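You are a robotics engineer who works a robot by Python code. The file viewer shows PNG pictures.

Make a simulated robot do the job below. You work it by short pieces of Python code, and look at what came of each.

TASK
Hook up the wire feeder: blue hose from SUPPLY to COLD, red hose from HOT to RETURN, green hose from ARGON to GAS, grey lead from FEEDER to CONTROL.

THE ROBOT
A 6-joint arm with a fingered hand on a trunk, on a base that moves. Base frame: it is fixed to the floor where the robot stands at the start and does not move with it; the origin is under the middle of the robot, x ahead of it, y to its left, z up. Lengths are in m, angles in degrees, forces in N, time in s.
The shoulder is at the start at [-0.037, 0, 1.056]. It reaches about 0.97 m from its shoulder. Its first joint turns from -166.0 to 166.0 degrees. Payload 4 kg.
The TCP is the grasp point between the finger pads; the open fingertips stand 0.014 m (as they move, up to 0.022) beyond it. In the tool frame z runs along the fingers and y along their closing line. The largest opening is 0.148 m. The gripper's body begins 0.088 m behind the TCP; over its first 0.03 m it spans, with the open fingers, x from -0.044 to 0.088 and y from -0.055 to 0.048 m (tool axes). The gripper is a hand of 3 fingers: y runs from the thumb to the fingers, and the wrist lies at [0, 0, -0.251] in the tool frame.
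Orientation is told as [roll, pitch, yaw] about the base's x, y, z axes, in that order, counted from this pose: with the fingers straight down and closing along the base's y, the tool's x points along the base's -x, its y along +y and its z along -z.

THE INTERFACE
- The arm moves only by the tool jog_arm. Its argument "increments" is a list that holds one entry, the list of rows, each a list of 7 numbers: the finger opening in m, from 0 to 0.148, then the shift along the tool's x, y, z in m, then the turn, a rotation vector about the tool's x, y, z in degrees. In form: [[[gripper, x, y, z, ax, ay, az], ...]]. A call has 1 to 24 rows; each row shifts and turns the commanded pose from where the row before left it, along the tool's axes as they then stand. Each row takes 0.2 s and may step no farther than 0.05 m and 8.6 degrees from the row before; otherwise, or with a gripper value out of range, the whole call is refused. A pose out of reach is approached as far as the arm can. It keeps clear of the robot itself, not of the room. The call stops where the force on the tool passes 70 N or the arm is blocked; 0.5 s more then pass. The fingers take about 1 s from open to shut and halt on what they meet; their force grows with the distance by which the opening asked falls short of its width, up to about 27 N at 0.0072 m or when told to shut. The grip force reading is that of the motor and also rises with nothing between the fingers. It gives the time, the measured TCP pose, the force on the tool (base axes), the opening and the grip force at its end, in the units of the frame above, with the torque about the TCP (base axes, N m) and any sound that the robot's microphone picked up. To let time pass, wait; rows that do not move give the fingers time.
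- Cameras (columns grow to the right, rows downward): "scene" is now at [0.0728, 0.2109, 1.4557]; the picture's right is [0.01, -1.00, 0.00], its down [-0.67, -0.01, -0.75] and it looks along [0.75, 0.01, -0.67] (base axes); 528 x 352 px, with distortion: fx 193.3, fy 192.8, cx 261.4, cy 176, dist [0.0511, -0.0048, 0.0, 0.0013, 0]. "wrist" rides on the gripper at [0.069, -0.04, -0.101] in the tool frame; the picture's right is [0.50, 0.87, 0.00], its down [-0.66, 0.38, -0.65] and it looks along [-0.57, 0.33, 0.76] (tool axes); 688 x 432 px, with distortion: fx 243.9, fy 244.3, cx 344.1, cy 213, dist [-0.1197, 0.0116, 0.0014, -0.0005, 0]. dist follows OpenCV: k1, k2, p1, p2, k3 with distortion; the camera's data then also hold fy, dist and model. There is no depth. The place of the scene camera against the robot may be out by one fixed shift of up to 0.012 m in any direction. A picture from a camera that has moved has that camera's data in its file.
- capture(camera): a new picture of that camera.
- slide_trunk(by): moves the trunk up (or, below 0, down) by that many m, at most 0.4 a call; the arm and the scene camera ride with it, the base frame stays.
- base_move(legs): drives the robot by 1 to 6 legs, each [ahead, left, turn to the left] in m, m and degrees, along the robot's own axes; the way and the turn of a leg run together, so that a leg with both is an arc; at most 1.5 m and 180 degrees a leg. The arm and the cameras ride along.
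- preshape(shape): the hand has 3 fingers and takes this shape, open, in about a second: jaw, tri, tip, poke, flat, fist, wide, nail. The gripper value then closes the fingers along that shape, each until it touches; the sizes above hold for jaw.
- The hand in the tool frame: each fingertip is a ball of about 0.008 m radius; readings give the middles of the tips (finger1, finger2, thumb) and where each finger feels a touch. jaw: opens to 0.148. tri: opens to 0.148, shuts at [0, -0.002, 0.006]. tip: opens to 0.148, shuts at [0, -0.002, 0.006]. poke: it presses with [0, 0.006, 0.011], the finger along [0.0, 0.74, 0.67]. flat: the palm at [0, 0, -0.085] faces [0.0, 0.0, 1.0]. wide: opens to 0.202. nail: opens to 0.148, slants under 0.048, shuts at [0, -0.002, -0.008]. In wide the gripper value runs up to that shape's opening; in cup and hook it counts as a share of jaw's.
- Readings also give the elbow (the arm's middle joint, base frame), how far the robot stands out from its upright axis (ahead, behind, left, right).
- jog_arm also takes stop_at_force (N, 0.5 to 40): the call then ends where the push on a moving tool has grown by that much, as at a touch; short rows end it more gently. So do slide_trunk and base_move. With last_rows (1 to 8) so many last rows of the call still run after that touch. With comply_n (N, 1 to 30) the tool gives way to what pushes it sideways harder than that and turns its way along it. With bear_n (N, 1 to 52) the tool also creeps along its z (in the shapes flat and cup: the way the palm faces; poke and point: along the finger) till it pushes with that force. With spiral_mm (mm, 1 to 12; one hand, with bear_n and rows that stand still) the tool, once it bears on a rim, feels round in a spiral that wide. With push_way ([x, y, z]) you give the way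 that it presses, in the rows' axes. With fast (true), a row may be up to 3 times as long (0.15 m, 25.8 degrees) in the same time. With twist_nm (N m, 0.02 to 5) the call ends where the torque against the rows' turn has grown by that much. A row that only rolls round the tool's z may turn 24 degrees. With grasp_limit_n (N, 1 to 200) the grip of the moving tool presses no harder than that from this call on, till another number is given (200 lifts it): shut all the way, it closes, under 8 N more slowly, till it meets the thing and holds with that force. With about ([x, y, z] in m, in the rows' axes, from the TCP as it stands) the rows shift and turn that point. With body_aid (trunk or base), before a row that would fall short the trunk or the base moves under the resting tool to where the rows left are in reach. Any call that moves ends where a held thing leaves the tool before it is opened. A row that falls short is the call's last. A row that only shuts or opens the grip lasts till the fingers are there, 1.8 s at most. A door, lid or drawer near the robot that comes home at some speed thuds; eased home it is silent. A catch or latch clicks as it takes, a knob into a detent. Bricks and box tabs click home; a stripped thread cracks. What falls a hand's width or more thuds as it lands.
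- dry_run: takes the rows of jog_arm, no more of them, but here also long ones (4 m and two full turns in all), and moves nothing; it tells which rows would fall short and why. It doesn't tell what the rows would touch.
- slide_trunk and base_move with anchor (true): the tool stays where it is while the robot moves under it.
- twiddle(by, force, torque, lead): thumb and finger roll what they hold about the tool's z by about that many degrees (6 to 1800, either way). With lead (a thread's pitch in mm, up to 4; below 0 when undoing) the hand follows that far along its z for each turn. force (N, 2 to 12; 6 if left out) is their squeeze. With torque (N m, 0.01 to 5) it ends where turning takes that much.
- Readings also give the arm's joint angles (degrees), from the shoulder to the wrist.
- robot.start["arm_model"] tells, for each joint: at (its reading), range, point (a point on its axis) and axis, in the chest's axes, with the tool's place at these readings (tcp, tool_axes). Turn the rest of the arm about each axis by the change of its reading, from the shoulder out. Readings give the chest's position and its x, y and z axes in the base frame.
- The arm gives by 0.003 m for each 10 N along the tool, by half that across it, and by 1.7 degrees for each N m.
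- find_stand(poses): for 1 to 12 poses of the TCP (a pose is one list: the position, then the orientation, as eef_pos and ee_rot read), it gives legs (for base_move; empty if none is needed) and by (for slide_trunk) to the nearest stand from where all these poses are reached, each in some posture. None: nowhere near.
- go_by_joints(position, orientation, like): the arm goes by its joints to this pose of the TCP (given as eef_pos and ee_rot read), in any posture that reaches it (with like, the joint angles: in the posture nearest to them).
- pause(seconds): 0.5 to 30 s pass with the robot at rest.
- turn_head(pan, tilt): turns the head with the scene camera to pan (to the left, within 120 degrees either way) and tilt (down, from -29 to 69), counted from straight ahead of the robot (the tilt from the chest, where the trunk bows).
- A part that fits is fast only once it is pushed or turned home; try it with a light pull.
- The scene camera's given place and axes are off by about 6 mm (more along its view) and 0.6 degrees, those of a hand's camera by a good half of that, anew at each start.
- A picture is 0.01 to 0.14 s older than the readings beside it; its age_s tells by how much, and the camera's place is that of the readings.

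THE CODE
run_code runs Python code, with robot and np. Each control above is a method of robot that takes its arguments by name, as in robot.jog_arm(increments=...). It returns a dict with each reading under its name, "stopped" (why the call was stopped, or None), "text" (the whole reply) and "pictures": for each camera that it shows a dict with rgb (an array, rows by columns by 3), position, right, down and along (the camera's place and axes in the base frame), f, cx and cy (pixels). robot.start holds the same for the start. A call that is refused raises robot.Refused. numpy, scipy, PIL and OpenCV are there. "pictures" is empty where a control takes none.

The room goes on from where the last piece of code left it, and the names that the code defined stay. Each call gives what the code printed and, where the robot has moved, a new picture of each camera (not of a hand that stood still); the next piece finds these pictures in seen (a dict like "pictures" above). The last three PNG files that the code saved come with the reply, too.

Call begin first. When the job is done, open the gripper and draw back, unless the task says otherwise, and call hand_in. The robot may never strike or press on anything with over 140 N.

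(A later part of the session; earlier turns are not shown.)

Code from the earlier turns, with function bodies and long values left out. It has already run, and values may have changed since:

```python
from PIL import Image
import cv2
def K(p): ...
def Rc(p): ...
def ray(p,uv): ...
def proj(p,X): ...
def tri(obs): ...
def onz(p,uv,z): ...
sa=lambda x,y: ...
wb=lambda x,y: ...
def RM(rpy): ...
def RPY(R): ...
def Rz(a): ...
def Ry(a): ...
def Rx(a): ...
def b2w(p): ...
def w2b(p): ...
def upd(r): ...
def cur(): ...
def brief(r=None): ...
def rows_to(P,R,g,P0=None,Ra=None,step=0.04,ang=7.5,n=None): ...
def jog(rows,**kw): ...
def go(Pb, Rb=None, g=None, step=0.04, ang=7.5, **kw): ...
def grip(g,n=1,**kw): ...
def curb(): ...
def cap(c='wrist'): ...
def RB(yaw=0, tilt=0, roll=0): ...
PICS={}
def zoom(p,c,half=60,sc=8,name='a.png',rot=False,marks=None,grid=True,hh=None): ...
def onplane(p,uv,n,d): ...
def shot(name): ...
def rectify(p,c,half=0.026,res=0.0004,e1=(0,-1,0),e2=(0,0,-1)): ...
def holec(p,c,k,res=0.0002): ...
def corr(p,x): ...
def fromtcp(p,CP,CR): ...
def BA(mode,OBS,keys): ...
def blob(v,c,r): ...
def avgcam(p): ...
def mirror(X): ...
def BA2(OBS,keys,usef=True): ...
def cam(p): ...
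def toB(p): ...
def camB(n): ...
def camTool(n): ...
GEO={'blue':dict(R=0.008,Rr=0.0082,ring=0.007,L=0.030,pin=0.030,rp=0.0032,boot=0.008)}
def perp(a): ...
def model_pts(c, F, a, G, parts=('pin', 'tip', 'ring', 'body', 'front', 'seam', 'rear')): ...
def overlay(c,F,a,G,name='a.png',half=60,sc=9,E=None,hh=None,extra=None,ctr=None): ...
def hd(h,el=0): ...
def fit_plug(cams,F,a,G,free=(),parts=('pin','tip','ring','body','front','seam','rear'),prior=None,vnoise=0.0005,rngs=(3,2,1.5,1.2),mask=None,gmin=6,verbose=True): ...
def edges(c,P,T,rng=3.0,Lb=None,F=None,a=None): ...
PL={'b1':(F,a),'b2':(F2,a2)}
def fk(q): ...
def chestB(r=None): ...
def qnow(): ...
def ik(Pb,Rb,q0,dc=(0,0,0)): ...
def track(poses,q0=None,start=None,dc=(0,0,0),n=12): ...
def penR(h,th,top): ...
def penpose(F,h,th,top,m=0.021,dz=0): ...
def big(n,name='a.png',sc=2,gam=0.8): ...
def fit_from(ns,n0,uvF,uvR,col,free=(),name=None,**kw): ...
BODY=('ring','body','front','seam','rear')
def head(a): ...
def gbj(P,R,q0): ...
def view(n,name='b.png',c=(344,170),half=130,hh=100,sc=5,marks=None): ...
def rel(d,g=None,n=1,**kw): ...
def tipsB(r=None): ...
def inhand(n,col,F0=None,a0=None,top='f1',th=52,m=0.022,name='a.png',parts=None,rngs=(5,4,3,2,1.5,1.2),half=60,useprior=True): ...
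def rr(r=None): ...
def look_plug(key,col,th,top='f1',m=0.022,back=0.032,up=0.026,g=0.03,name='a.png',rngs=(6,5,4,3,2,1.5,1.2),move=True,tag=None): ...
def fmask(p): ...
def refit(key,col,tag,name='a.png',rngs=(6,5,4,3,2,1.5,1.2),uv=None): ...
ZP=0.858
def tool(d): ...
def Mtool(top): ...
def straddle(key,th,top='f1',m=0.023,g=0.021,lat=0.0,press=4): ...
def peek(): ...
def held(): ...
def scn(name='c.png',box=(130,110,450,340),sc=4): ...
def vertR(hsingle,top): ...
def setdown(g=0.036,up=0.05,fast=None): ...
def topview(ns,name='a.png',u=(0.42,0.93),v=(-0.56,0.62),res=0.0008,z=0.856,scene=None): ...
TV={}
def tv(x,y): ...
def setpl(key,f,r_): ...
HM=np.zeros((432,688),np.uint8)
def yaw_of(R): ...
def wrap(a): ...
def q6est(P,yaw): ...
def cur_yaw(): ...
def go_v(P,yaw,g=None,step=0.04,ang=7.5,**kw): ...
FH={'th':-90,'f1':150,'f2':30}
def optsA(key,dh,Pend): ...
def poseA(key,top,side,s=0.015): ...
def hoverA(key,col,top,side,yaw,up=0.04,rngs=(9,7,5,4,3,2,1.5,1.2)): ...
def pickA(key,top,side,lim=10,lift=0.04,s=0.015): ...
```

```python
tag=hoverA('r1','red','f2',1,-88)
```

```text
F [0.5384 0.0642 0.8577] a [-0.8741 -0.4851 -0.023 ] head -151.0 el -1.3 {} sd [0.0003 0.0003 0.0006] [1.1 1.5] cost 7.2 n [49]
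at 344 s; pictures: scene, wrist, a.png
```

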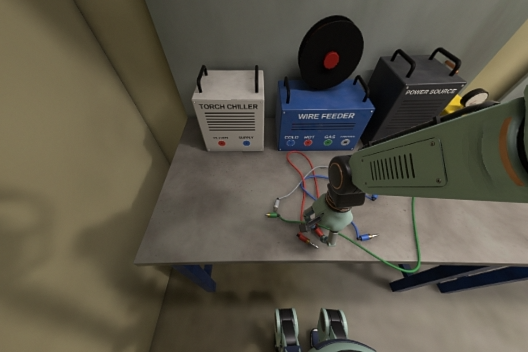

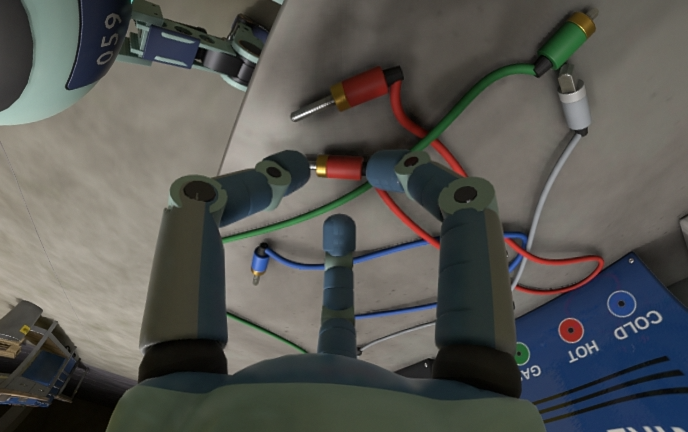

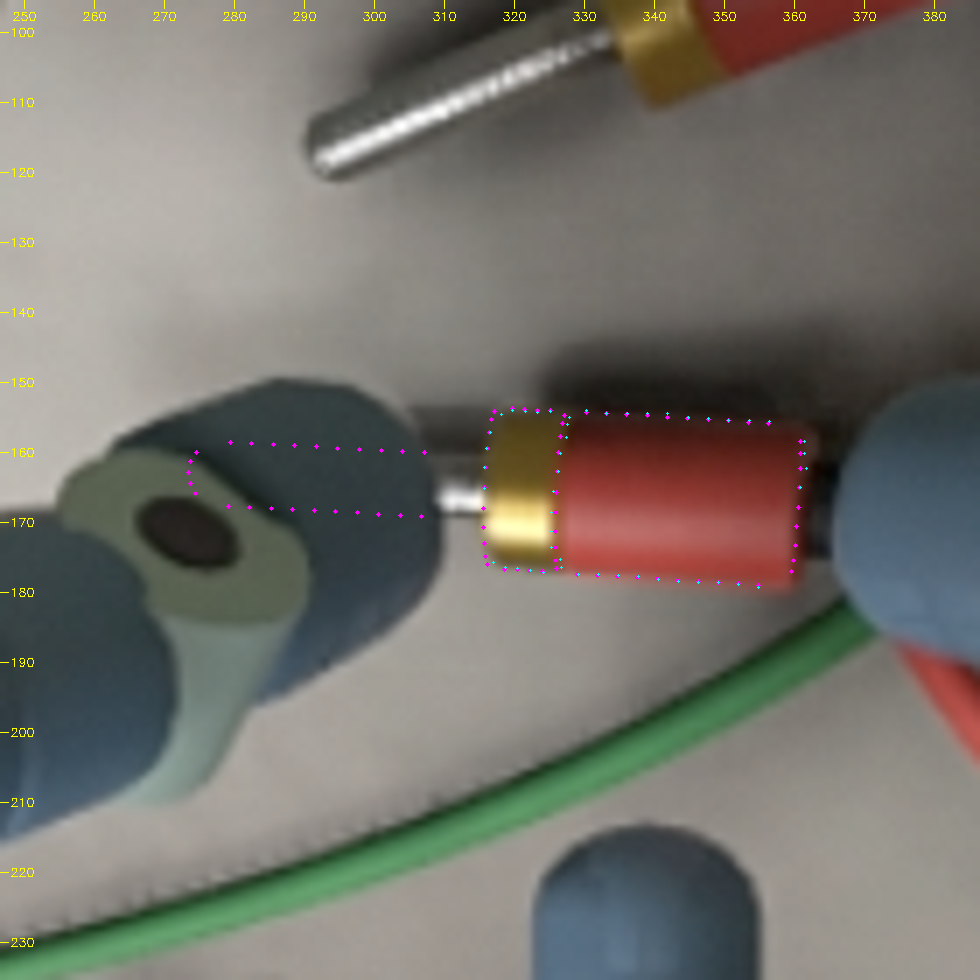

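```python
ok=pickA('r1','f2',1,s=0.0135,lift=0.035)
if ok:
    y=cur_yaw()
    r=go_v([0.565,-0.025,0.905],y+15,step=0.012,ang=4); r=go_v([0.625,-0.105,0.90],y+35,step=0.012,ang=4); print(rr())
    p,i2=scn('a.png',box=(230,140,420,280),sc=6)
```

```text
STOP stopped in row 7: the force on the tool changed by as much as was asked; the commanded pose now lies on the row's line, as far along as the tool got
[0.8587 0.8587 0.8586] r [0.0253 0.0253 0.026 ] z [0.0062 0.0062 0.0062] gap 0.0353 gf 0.2 t 348.0 touch [None, [-0.0224, 0.011, 0.0149], None]
r [0.0112 0.02   0.0125] z [0.0026 0.006  0.0042] gap 0.0184 gf 10.0 t 349.9 touch [[0.0065, 0.006, 0.0019], [-0.0115, 0.0079, 0.0044], [-0.0049, -0.0097, 0.0051]]
r [0.01   0.02   0.0129] z [0.0021 0.006  0.0032] gap 0.0174 gf 9.7 t 351.4 touch [[0.0041, 0.0046, 0.002], [-0.0115, 0.0081, 0.0057], [-0.0041, -0.0095, 0.0052]]
r [0.008  0.0195 0.0129] z [0.0023 0.0073 0.0032] gap 0.0173 gf 10.0 t 355.9 touch [[0.0026, 0.0042, 0.0019], [-0.0137, 0.0068, 0.0048], [-0.0049, -0.0079, 0.0051]]
at 356 s; pictures: scene, wrist, a.png
```

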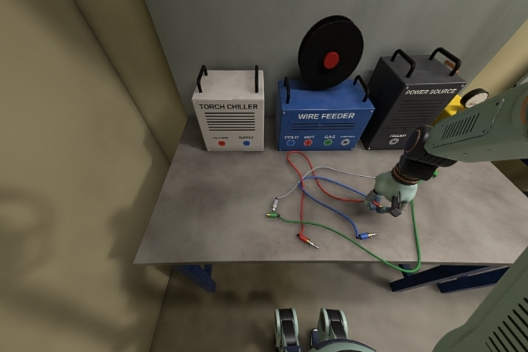

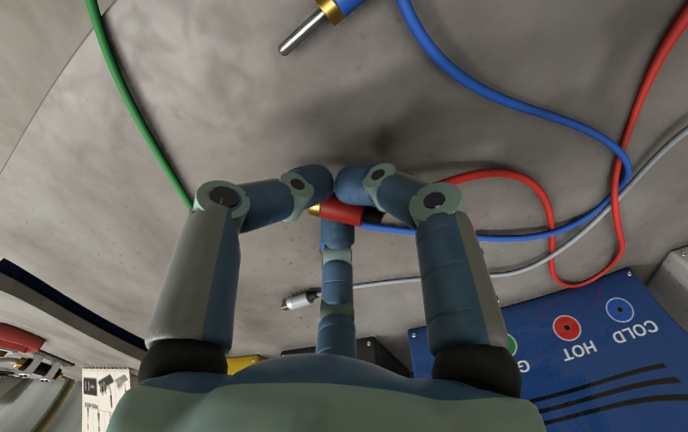

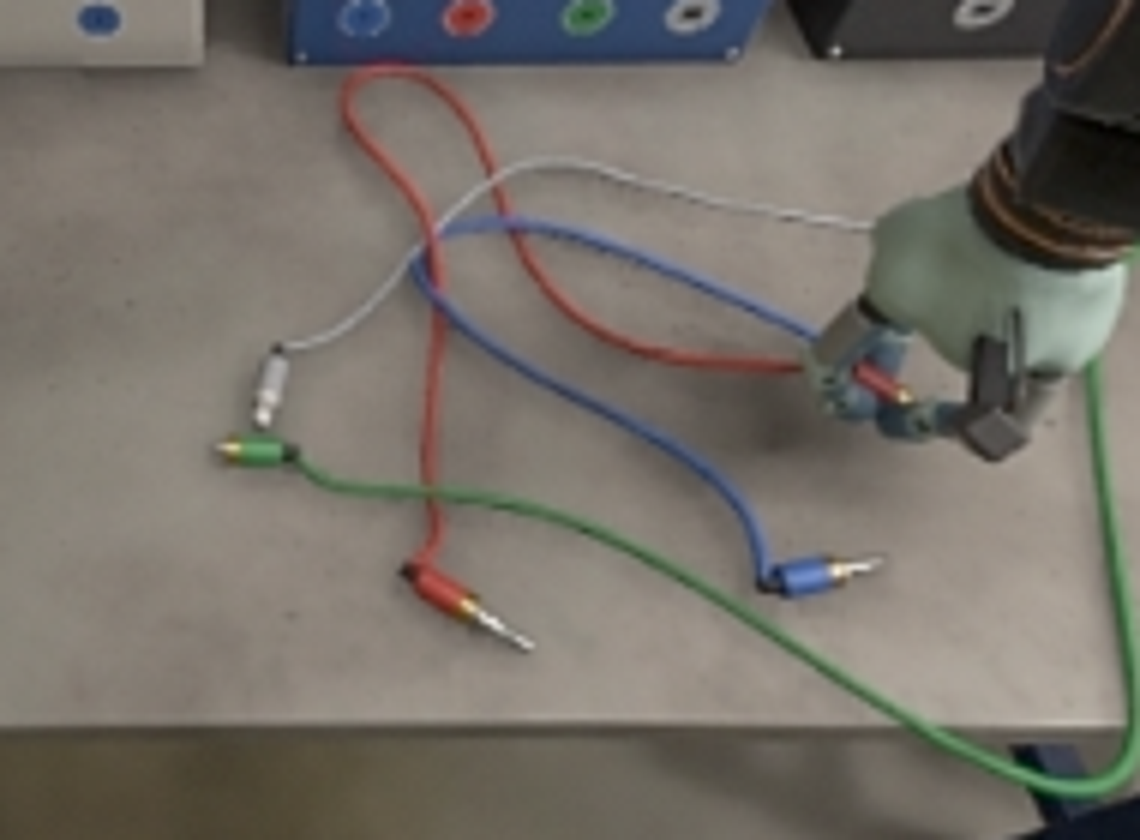

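```python
setdown(); PL['r1']=(curb()[0]+0.0135*hd(-116),hd(-116))
print(optsA('g2',-100,[0.8,-0.32]))
```

```text
STOP stopped in row 7: the force on the tool changed by as much as was asked; the commanded pose now lies on the row's line, as far along as the tool got
r [0.0078 0.02   0.0113] z [0.0021 0.0071 0.0029] gap 0.0169 gf 10.0 t 359.3 touch [[0.0032, 0.0035, 0.0013], [-0.0133, 0.0074, 0.0049], [-0.0047, -0.0087, 0.0042]]
[('th', 1, -93, array([27., 69.])), ('th', -1, 87, array([-153., -111.])), ('f1', 1, 27, array([-93., -51.])), ('f1', -1, -153, array([ 87., 129.])), ('f2', -1, -33, array([-33.,   9.]))]
at 362 s; pictures: scene, wrist
```

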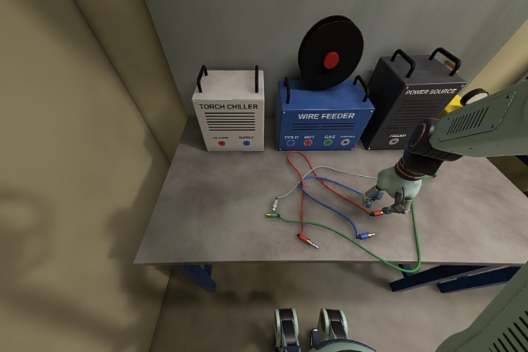

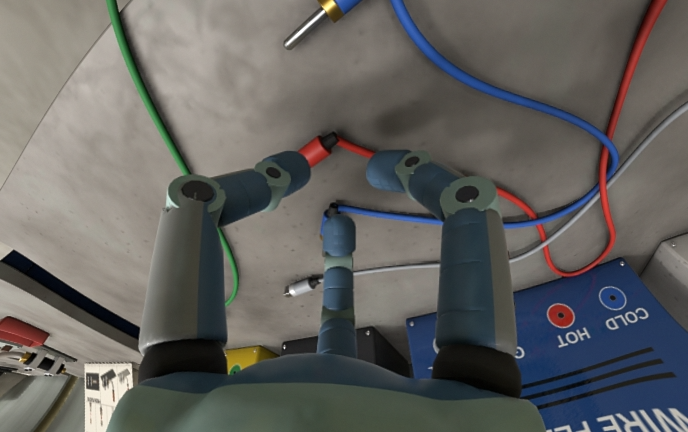

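```python
tag=hoverA('g2','green','f2',-1,-33)
```

```text
F [0.6156 0.2356 0.8581] a [0.0297 0.9995 0.0064] head 88.3 el 0.4 {} sd [0.0004 0.0002 0.0006] [1.1 1.5] cost 3.4 n [39]
at 366 s; pictures: scene, wrist, a.png
```

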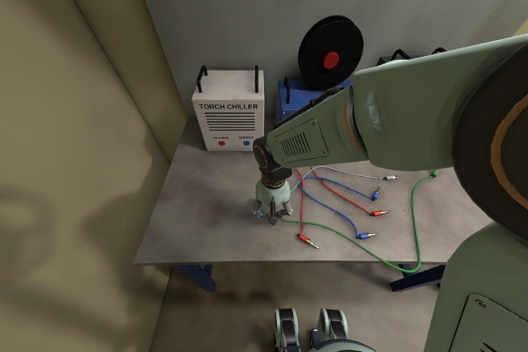

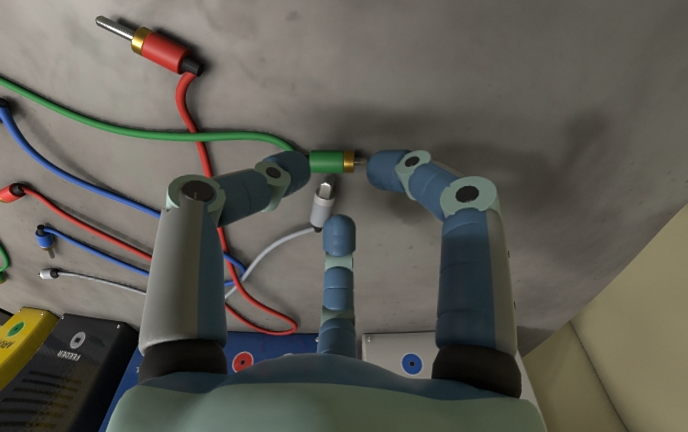

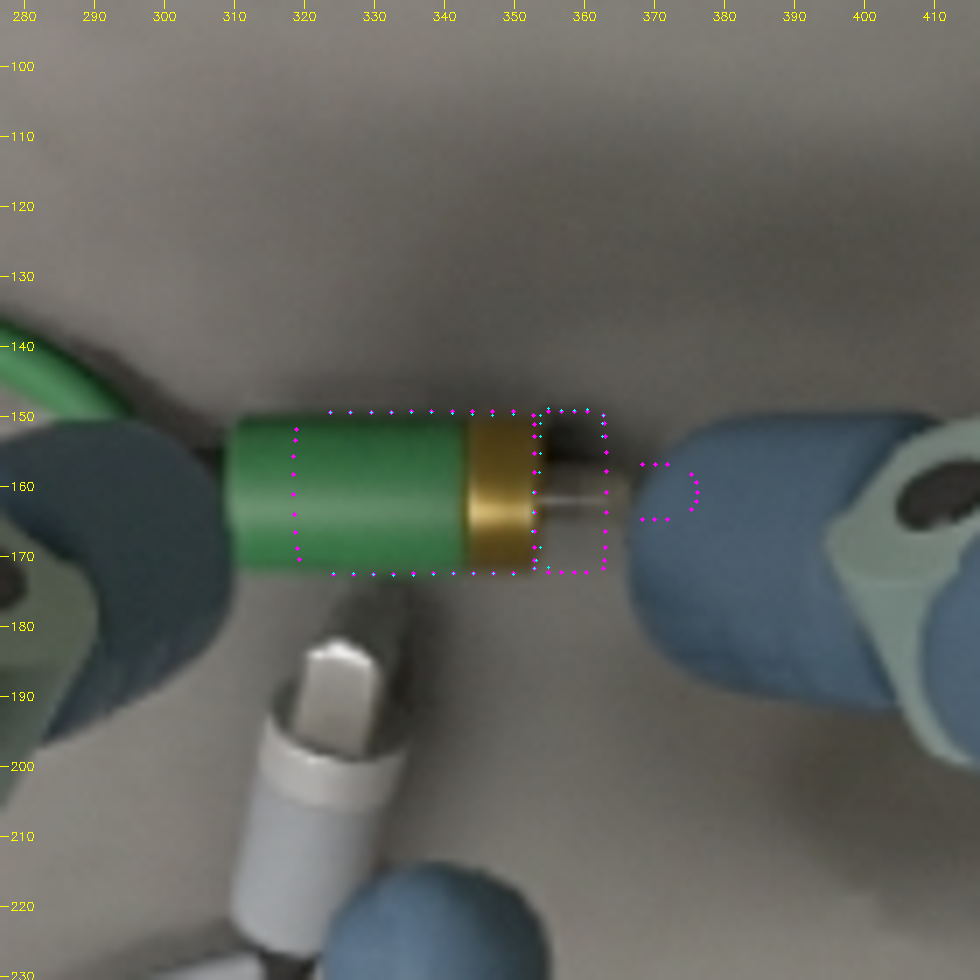

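```python
def escore(c,F,a,G,parts,mask):
    P,T,Lb=model_pts(c,F,a,G,parts); E,N,g=edges(c,P,T,1.0,Lb,F,a); ok=mask(c,P,Lb)
    return float((np.minimum(g,30)*ok).sum()/max(ok.sum(),1))
def refit(key,col,tag,name='a.png',rngs=(6,5,4,3,2,1.5,1.2),uv=None):
    c=camB(tag); F0,a0=PL[key]; F0=np.array([F0[0],F0[1],ZP]); a0=hd(head(a0))
    if uv is not None:
        F0=onz(c,uv[0],ZP); a0=F0-onz(c,uv[1],ZP); a0/=np.linalg.norm(a0)
    parts=('pin','tip')+BODY if GEO[col]['pin']>0.02 else BODY; mk=fmask(PICS[tag])
    pr=lambda F,a:[(F[2]-ZP)/0.0006,(F[2]-0.03*a[2]-ZP)/0.0006]
    F0,a0,_,_,_=fit_plug([c],F0,a0,GEO[col],parts=parts,prior=pr,mask=mk,rngs=rngs,verbose=False)
    best=None
    for ds in(0,-0.0068,0.0068):
        F,a,G,dv,E=fit_plug([c],F0+ds*a0,a0,GEO[col],parts=parts,prior=pr,mask=mk,rngs=(3,2,1.2),verbose=False)
        sc=escore(c,F,a,G,parts,mk)
        if best is None or sc>best[0]: best=(sc,F,a,E)
    sc,F,a,E=best; print(key,'F',F,'head',round(head(a),1),'score',round(sc,1))
    overlay(c,F,a,GEO[col],name,half=60,hh=50,sc=6,E=E[0]); PL[key]=(F,a); return F,a
refit('g2','green',tag,name='b.png')
ok=pickA('g2','f2',-1,s=0.011,lift=0.06)
if ok:
    y=cur_yaw()
    r=go_v([0.66,0.15,1.02],y-20,step=0.015,ang=4); r=go_v([0.75,-0.05,1.04],y-60,step=0.015,ang=4); print(rr())
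    r=go_v([0.79,-0.31,0.98],y-100,step=0.015,ang=4); print(rr())
    p,i2=scn('a.png',box=(230,130,500,330),sc=5)
```

```text
g2 F [0.6158 0.2292 0.8579] head 87.0 score 17.1
STOP stopped in row 4: the force on the tool changed by as much as was asked; the commanded pose now lies on the row's line, as far along as the tool got
[0.872  0.8721 0.8709] r [0.0255 0.0257 0.0255] z [0.0049 0.0049 0.0061] gap 0.0370 gf 0.1 t 367.8 touch [None, [-0.0232, 0.0075, 0.0151], None]
too high
at 368 s; pictures: scene, wrist, b.png
```

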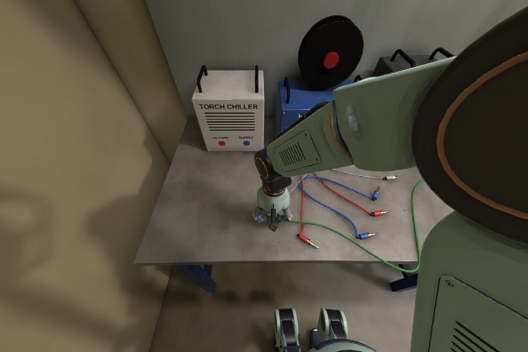

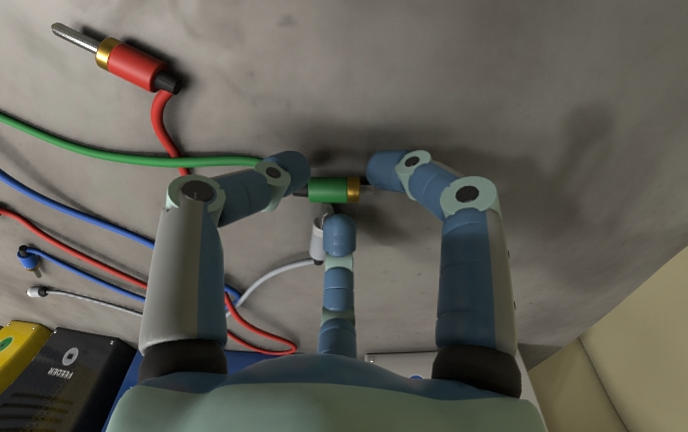

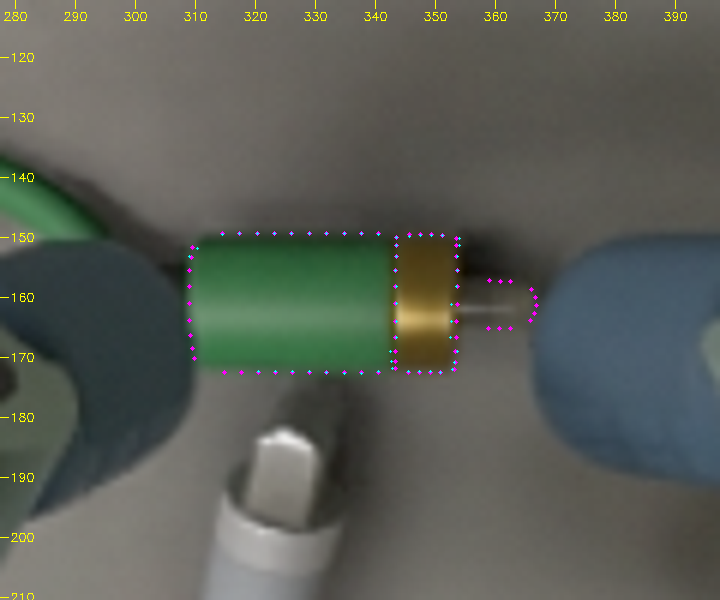

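```python
r=rel([0,0,0.006]); r=rel([0,0.012,0],n=2)
r=rel([0,0,-0.022],n=10,stop_at_force=2.5); print(tipsB()[:,2])
if tipsB()[:,2].min()<0.8625:
    r=rel([0,0,0.001]); r=rel([0,-0.015,0],n=4,stop_at_force=4); r=rel([0,0,-0.0005]); r=grip(0.0,3,grasp_limit_n=10); print(rr())
    r=rel([0,0,0.05],n=5); print(rr()); ok=held()
```

```text
STOP stopped in row 10: the force on the tool changed by as much as was asked; the commanded pose now lies on the row's line, as far along as the tool got
[0.8613 0.86   0.8599]
r [0.0102 0.0192 0.0105] z [0.0021 0.0056 0.0041] gap 0.0184 gf 7.1 t 376.8 touch [[0.0055, 0.0063, 0.0045], [-0.0114, 0.0078, 0.0054], [-0.0047, -0.0077, 0.0048]]
r [0.0107 0.02   0.0123] z [0.0034 0.0061 0.0031] gap 0.0184 gf 7.2 t 378.2 touch [[0.0058, 0.0081, 0.0074], [-0.0128, 0.0071, 0.007], [-0.005, -0.0088, 0.0062]]
at 378 s; pictures: scene, wrist
```

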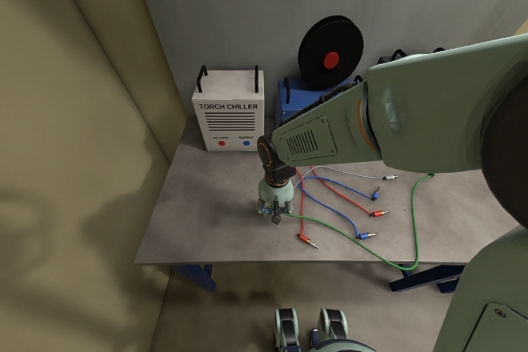

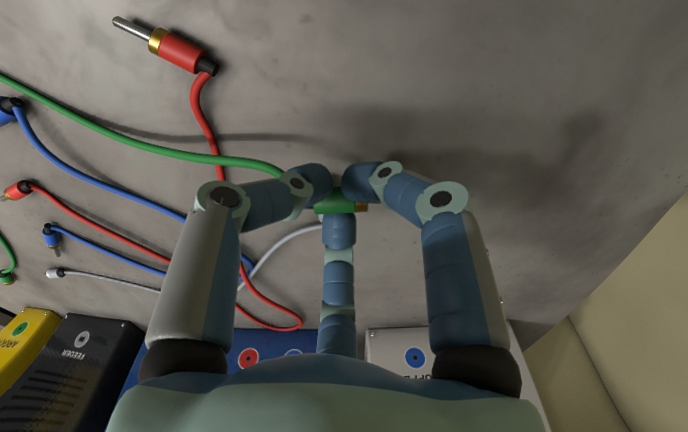

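```python
y=cur_yaw()
r=go_v([0.66,0.15,1.02],y-20,step=0.015,ang=4); r=go_v([0.76,-0.05,1.04],y-60,step=0.015,ang=4); print(rr())
r=go_v([0.79,-0.31,0.98],y-100,step=0.015,ang=4); print(rr())
p,i2=scn('a.png',box=(230,130,500,330),sc=5)
```

```text
r [0.0121 0.0182 0.0123] z [0.0034 0.0045 0.005 ] gap 0.0181 gf 6.5 t 383.7 touch [[0.0059, 0.0082, 0.0065], [-0.0121, 0.0071, 0.0065], [-0.0044, -0.0089, 0.0051]]
r [0.0121 0.0182 0.0116] z [0.0034 0.0045 0.0035] gap 0.0194 gf 6.9 t 387.9 touch [[0.0062, 0.0079, 0.0073], [-0.0127, 0.0075, 0.0064], [-0.0043, -0.0099, 0.0055]]
at 388 s; pictures: scene, wrist, a.png
```

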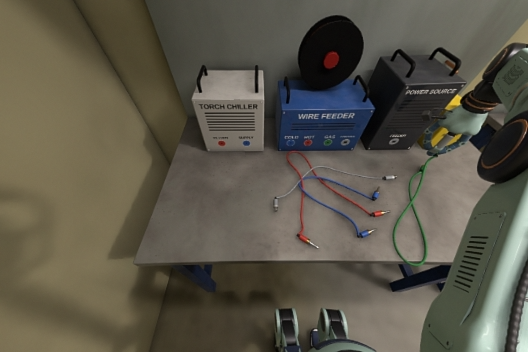

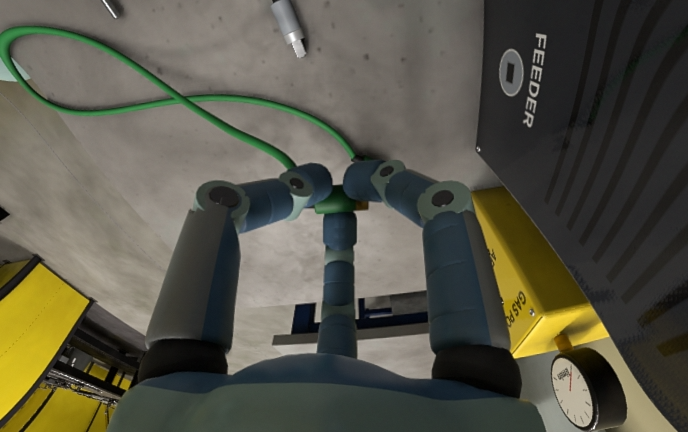

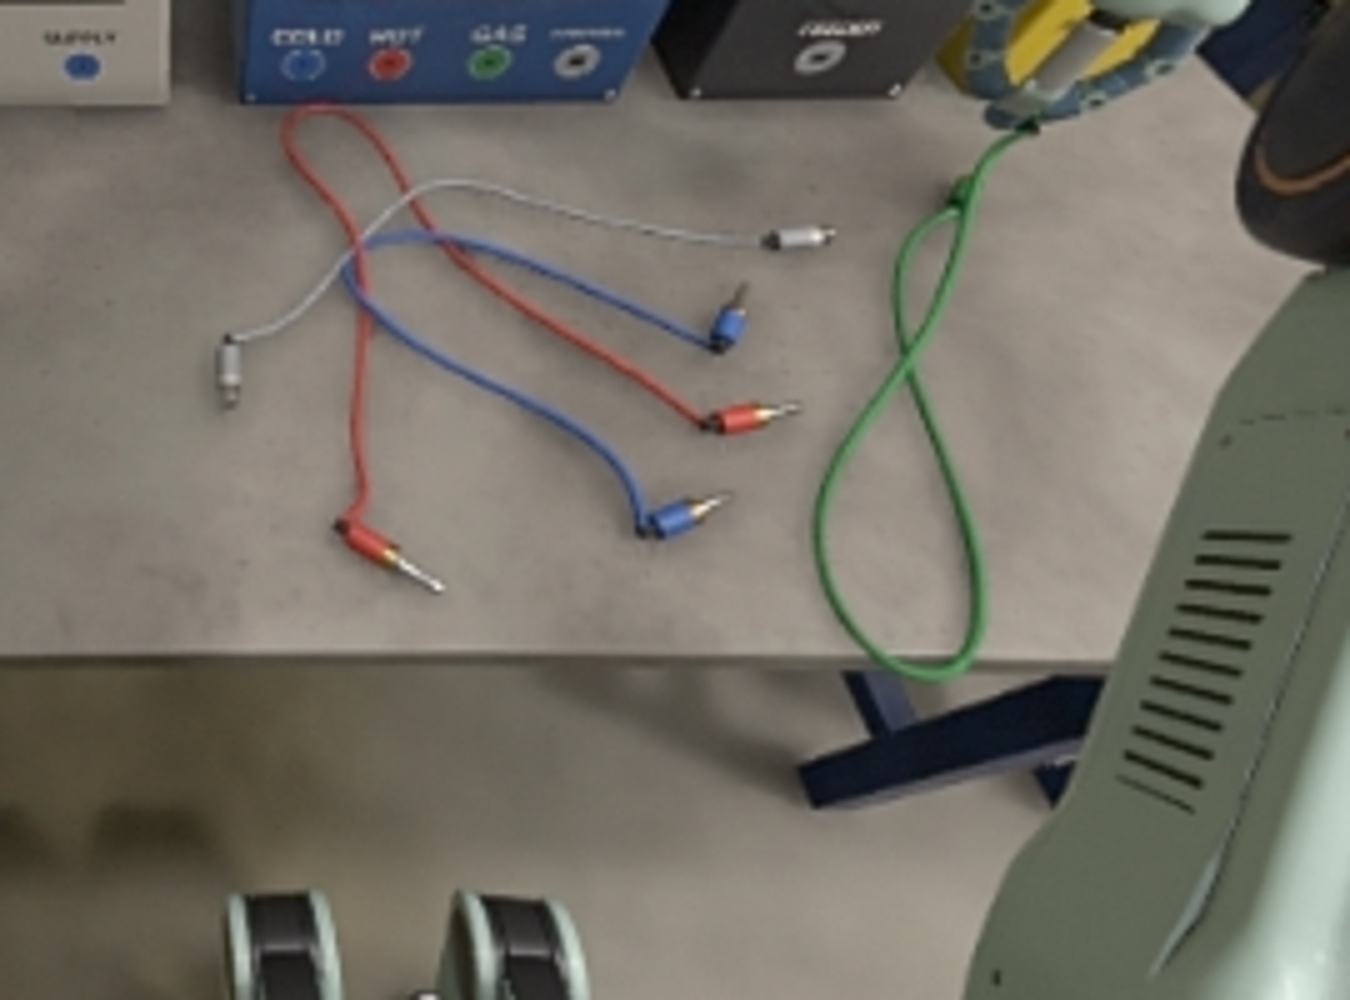

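```python
r=go([0.815,-0.32,0.90],None,step=0.012); setdown(); PL['g2']=(curb()[0]+0.013*hd(-13),hd(-13))
p,_=scn(None); topview([p],'b.png')
```

```text
STOP stopped in row 7: the force on the tool changed by as much as was asked; the commanded pose now lies on the row's line, as far along as the tool got
r [0.0115 0.0191 0.0109] z [0.0029 0.0053 0.0038] gap 0.0180 gf 8.0 t 393.3 touch [[0.0064, 0.0071, 0.0063], [-0.0116, 0.0066, 0.0074], [-0.0053, -0.0078, 0.0063]]
at 396 s; pictures: scene, wrist, b.png
```

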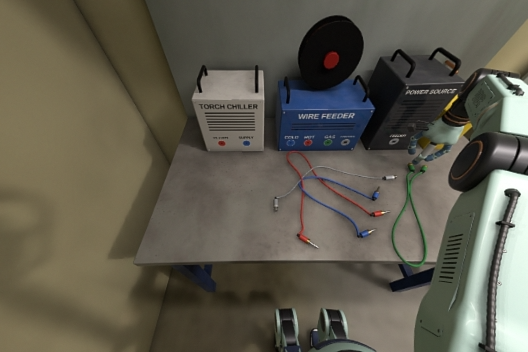

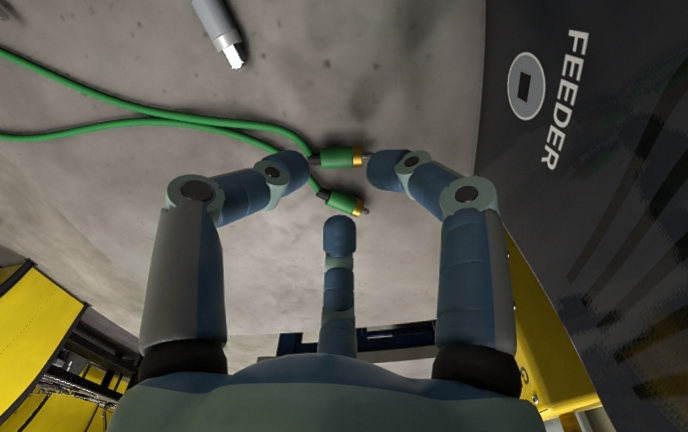

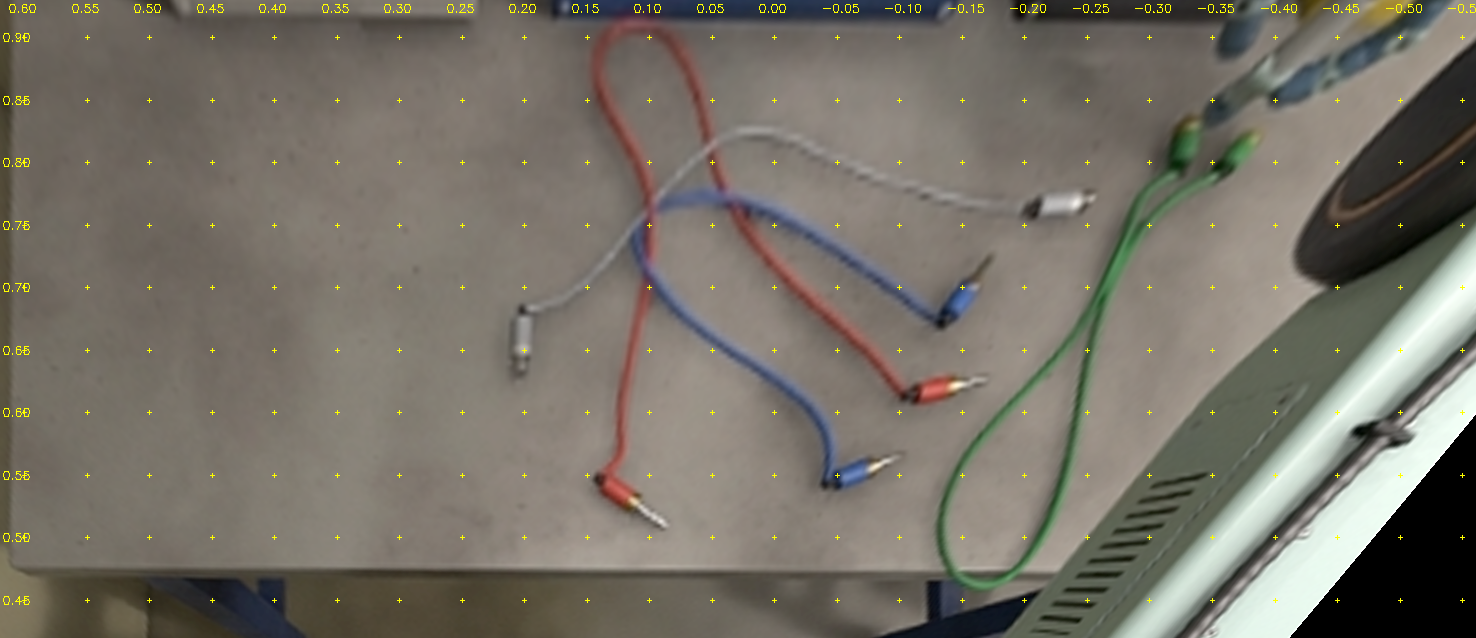

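```python
setpl('b2',(872,467),(838,482)); print(optsA('b2',-100,[0.54,0.27]))
r=go([0.74,-0.25,0.95],None)
```

```text
b2 [ 0.5564 -0.0776  0.858 ] -66
[('th', -1, -66, array([-45., 110.])), ('f2', 1, -6, array([-105.,   50.]))]
at 397 s; pictures: scene, wrist
```

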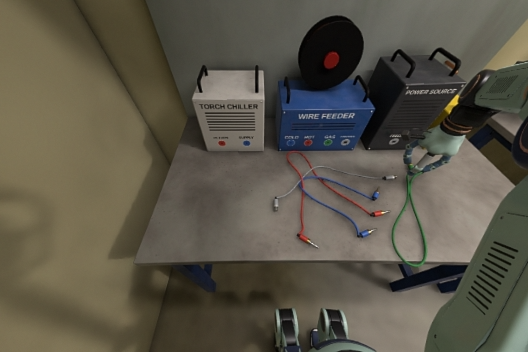

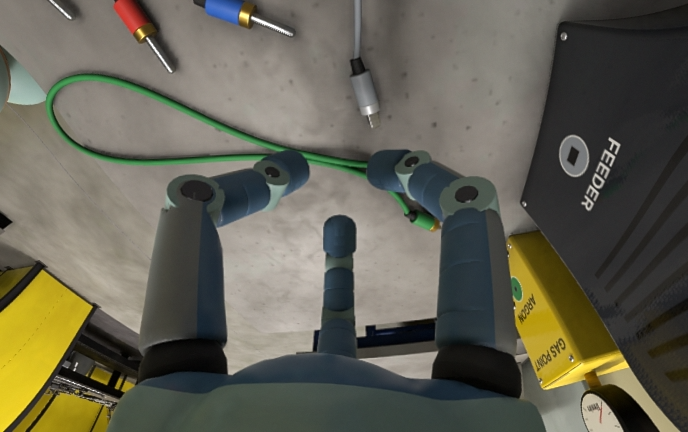

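```python
tag=hoverA('b2','blue','f2',1,-6)
```

```text
b2 F [ 0.5585 -0.0777  0.8576] head -67.7 score 21.0
at 403 s; pictures: scene, wrist, a.png
```

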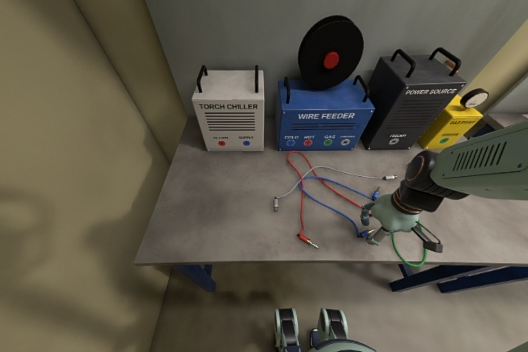

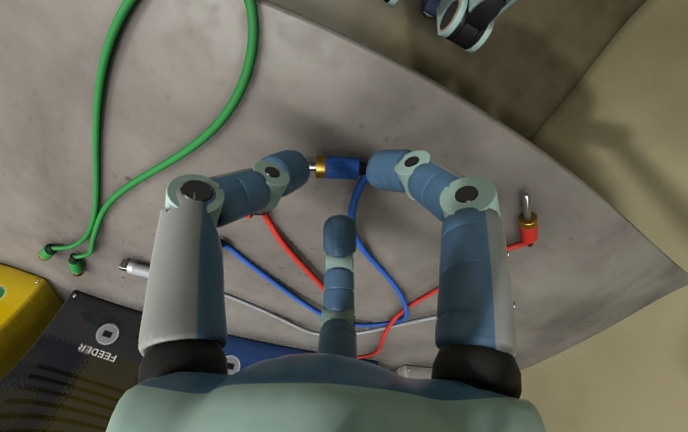

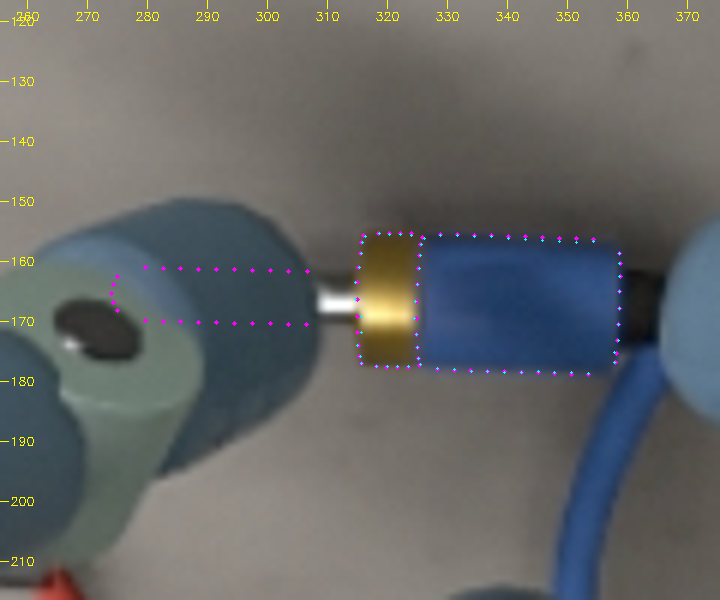

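```python
ok=pickA('b2','f2',1,s=0.012,lift=0.06)
if ok:
    y=cur_yaw()
    r=go_v([0.53,0.08,0.95],y-60,step=0.015,ang=5); r=go_v([0.55,0.27,0.92],y-125,step=0.015,ang=5); print(rr())
    shot('t4'); big('t4','b.png')
```

```text
STOP stopped in row 7: the force on the tool changed by as much as was asked; the commanded pose now lies on the row's line, as far along as the tool got
[0.8602 0.8593 0.8589] r [0.0255 0.0253 0.0264] z [0.0044 0.0055 0.0055] gap 0.0376 gf 0.0 t 407.1 touch [None, None, [0.0031, -0.0274, 0.0151]]
r [0.0119 0.0198 0.0133] z [0.0032 0.0058 0.0053] gap 0.0186 gf 7.0 t 409.5 touch [[0.0058, 0.0072, 0.0059], [-0.0116, 0.0092, 0.007], [-0.0025, -0.0076, 0.0044]]
STOP stopped in row 4: the held thing left the tool; the commanded pose is now the measured one
r [0.0101 0.0115 0.0081] z [0.0069 0.006  0.0055] gap 0.0033 gf 0.1 t 410.8 touch None
at 411 s; pictures: scene, wrist
```

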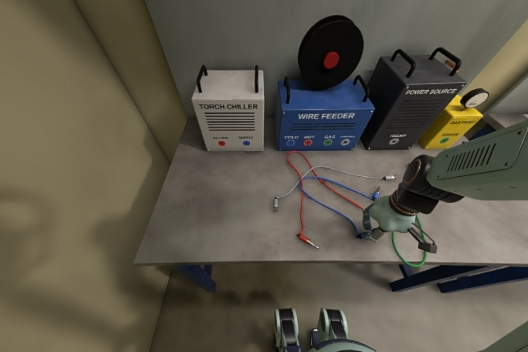

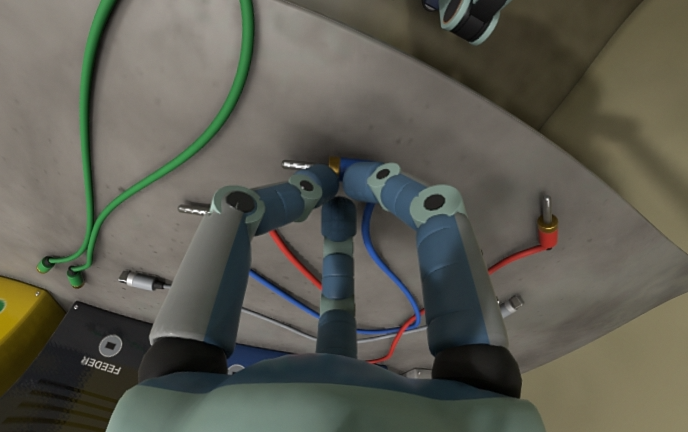

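```python
r=rel([0,0,0.01],g=0.036,n=2); p=shot('t4')
F,a=PL['b2']; PL['b2']=(F-0.01*a,a); refit('b2','blue','t4',rngs=(9,7,5,4,3,2)); view('t4','b.png')
```

```text
b2 F [ 0.556  -0.0743  0.8578] head -67.3 score 13.8
at 412 s; pictures: scene, wrist, a.png, b.png
```

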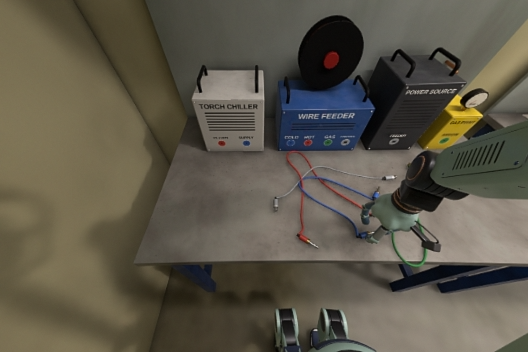

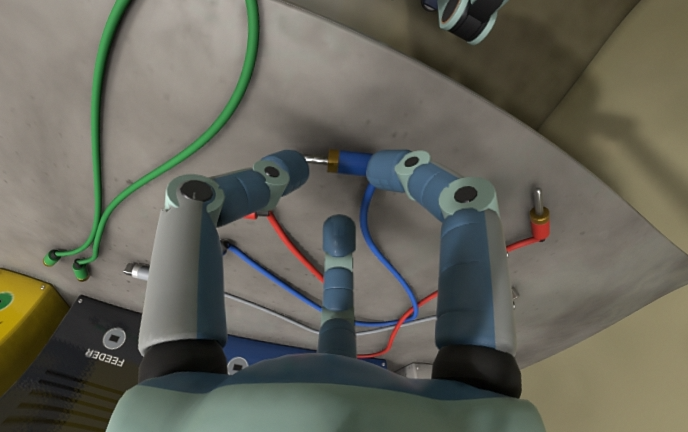

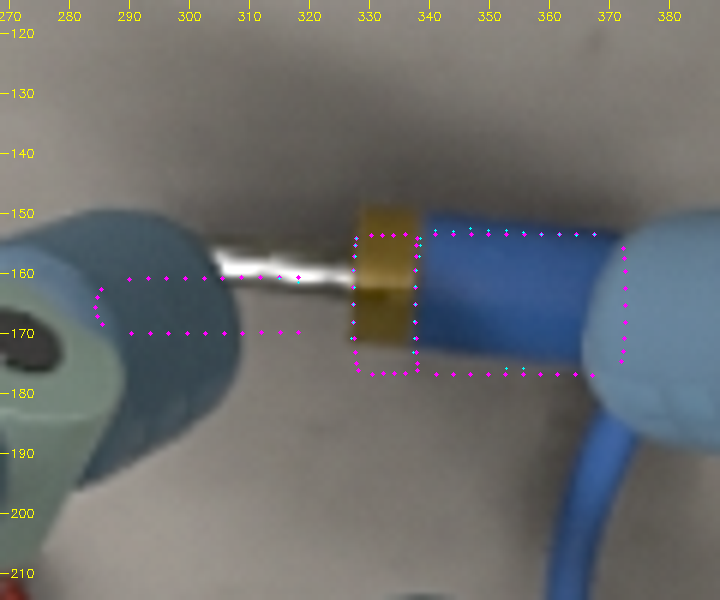

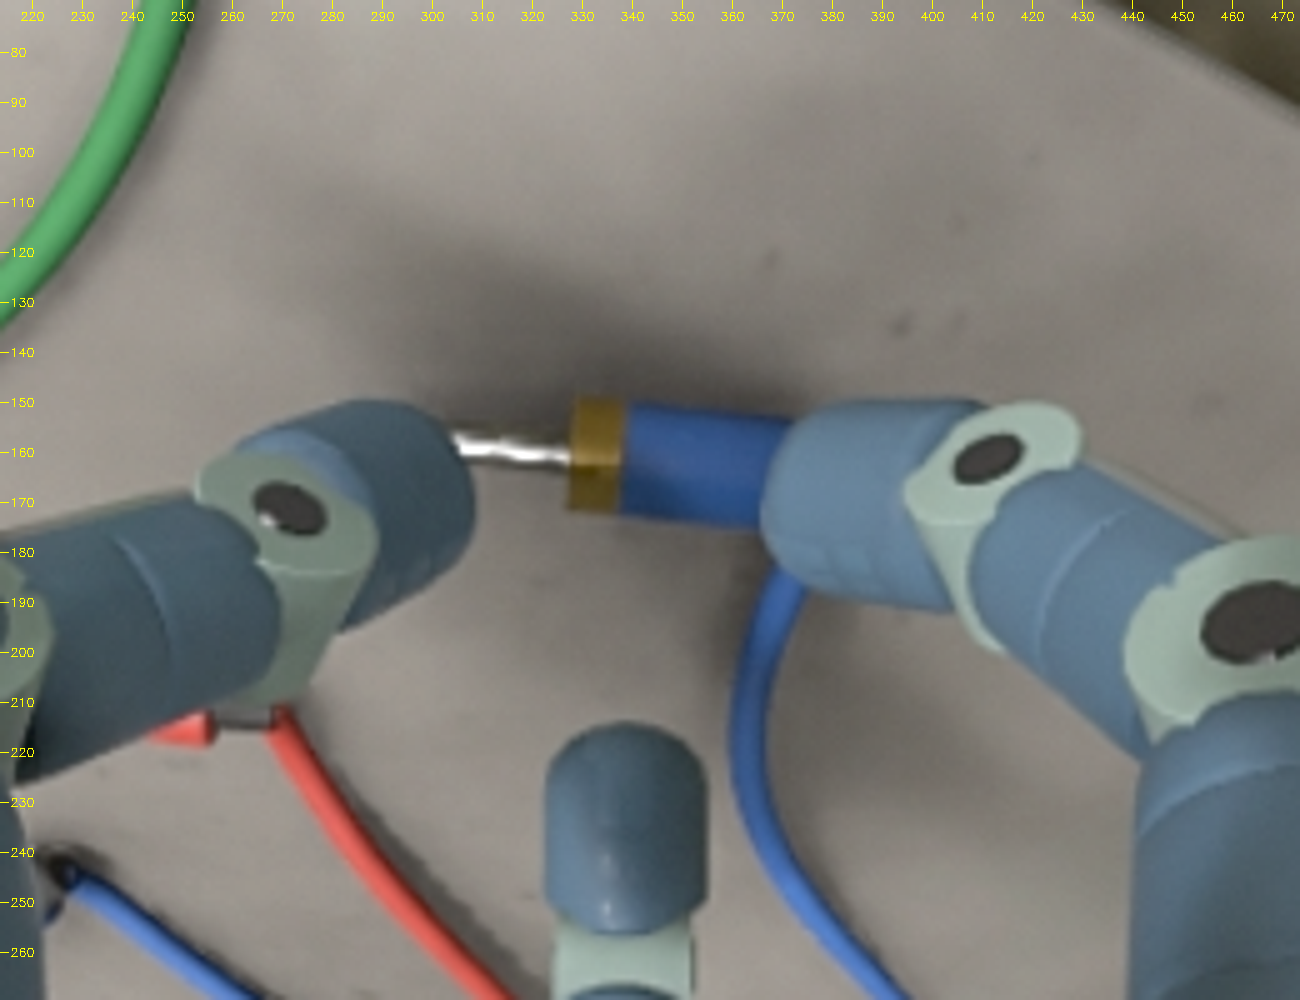

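```python
refit('b2','blue','t4',rngs=(2,1.5),uv=((328,160),(372,164)))
def pickA(key,top,side,lim=10,lift=0.04,s=0.0155):
    P,y=poseA(key,top,side,s); y0=cur_yaw(); y=y0+wrap(y-y0)
    r=go_v(P+[0,0,0.024],y,g=0.036,step=0.02)
    r=rel([0,0,-0.016],n=4,stop_at_force=3)
    if not r['stopped']: r=rel([0,0,-0.013],n=7,stop_at_force=3)
    print(tipsB()[:,2],rr())
    if tipsB()[:,2].min()>0.8625: print('too high'); return False
    r=grip(0.0,3,grasp_limit_n=lim,bear_n=2); print(rr())
    r=rel([0,0,0.01],n=3); r=upd(robot.pause(seconds=0.8)); print(rr())
    if held(): r=rel([0,0,lift-0.01],n=4); print(rr())
    return held()
ok=pickA('b2','f2',1,s=0.0155,lift=0.06)
if ok:
    y=cur_yaw()
    r=go_v([0.53,0.08,0.95],y-60,step=0.015,ang=5); r=go_v([0.55,0.27,0.92],y-125,step=0.015,ang=5); print(rr())
    shot('t4'); big('t4','b.png')
```

```text
b2 F [ 0.5524 -0.076   0.8579] head -74.4 score 18.1
STOP stopped in row 6: the force on the tool changed by as much as was asked; the commanded pose now lies on the row's line, as far along as the tool got
[0.8599 0.8596 0.8599] r [0.0253 0.026  0.0263] z [0.0056 0.006  0.0057] gap 0.0368 gf 0.0 t 415.8 touch [[0.0222, 0.011, 0.0149], None, None]
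r [0.0092 0.0188 0.0113] z [0.0017 0.0061 0.003 ] gap 0.0194 gf 10.2 t 417.5 touch [[0.0053, 0.0049, 0.0044], [-0.0124, 0.0072, 0.008], [-0.004, -0.0084, 0.0043]]
r [0.0096 0.0199 0.0117] z [0.0007 0.0061 0.0026] gap 0.0195 gf 10.3 t 419.5 touch [[0.0048, 0.0054, 0.0043], [-0.0125, 0.0062, 0.0068], [-0.0045, -0.008, 0.0046]]
r [0.0079 0.021  0.0117] z [0.002  0.0061 0.0026] gap 0.0182 gf 9.9 t 420.7 touch [[0.0032, 0.0053, 0.0055], [-0.0142, 0.0062, 0.0062], [-0.0047, -0.0083, 0.0043]]
r [0.0097 0.0204 0.0117] z [0.0018 0.0062 0.0026] gap 0.0188 gf 10.2 t 427.1 touch [[0.0043, 0.0041, 0.0059], [-0.0139, 0.006, 0.0073], [-0.0045, -0.0082, 0.0039]]
at 428 s; pictures: scene, wrist, a.png, b.png
```

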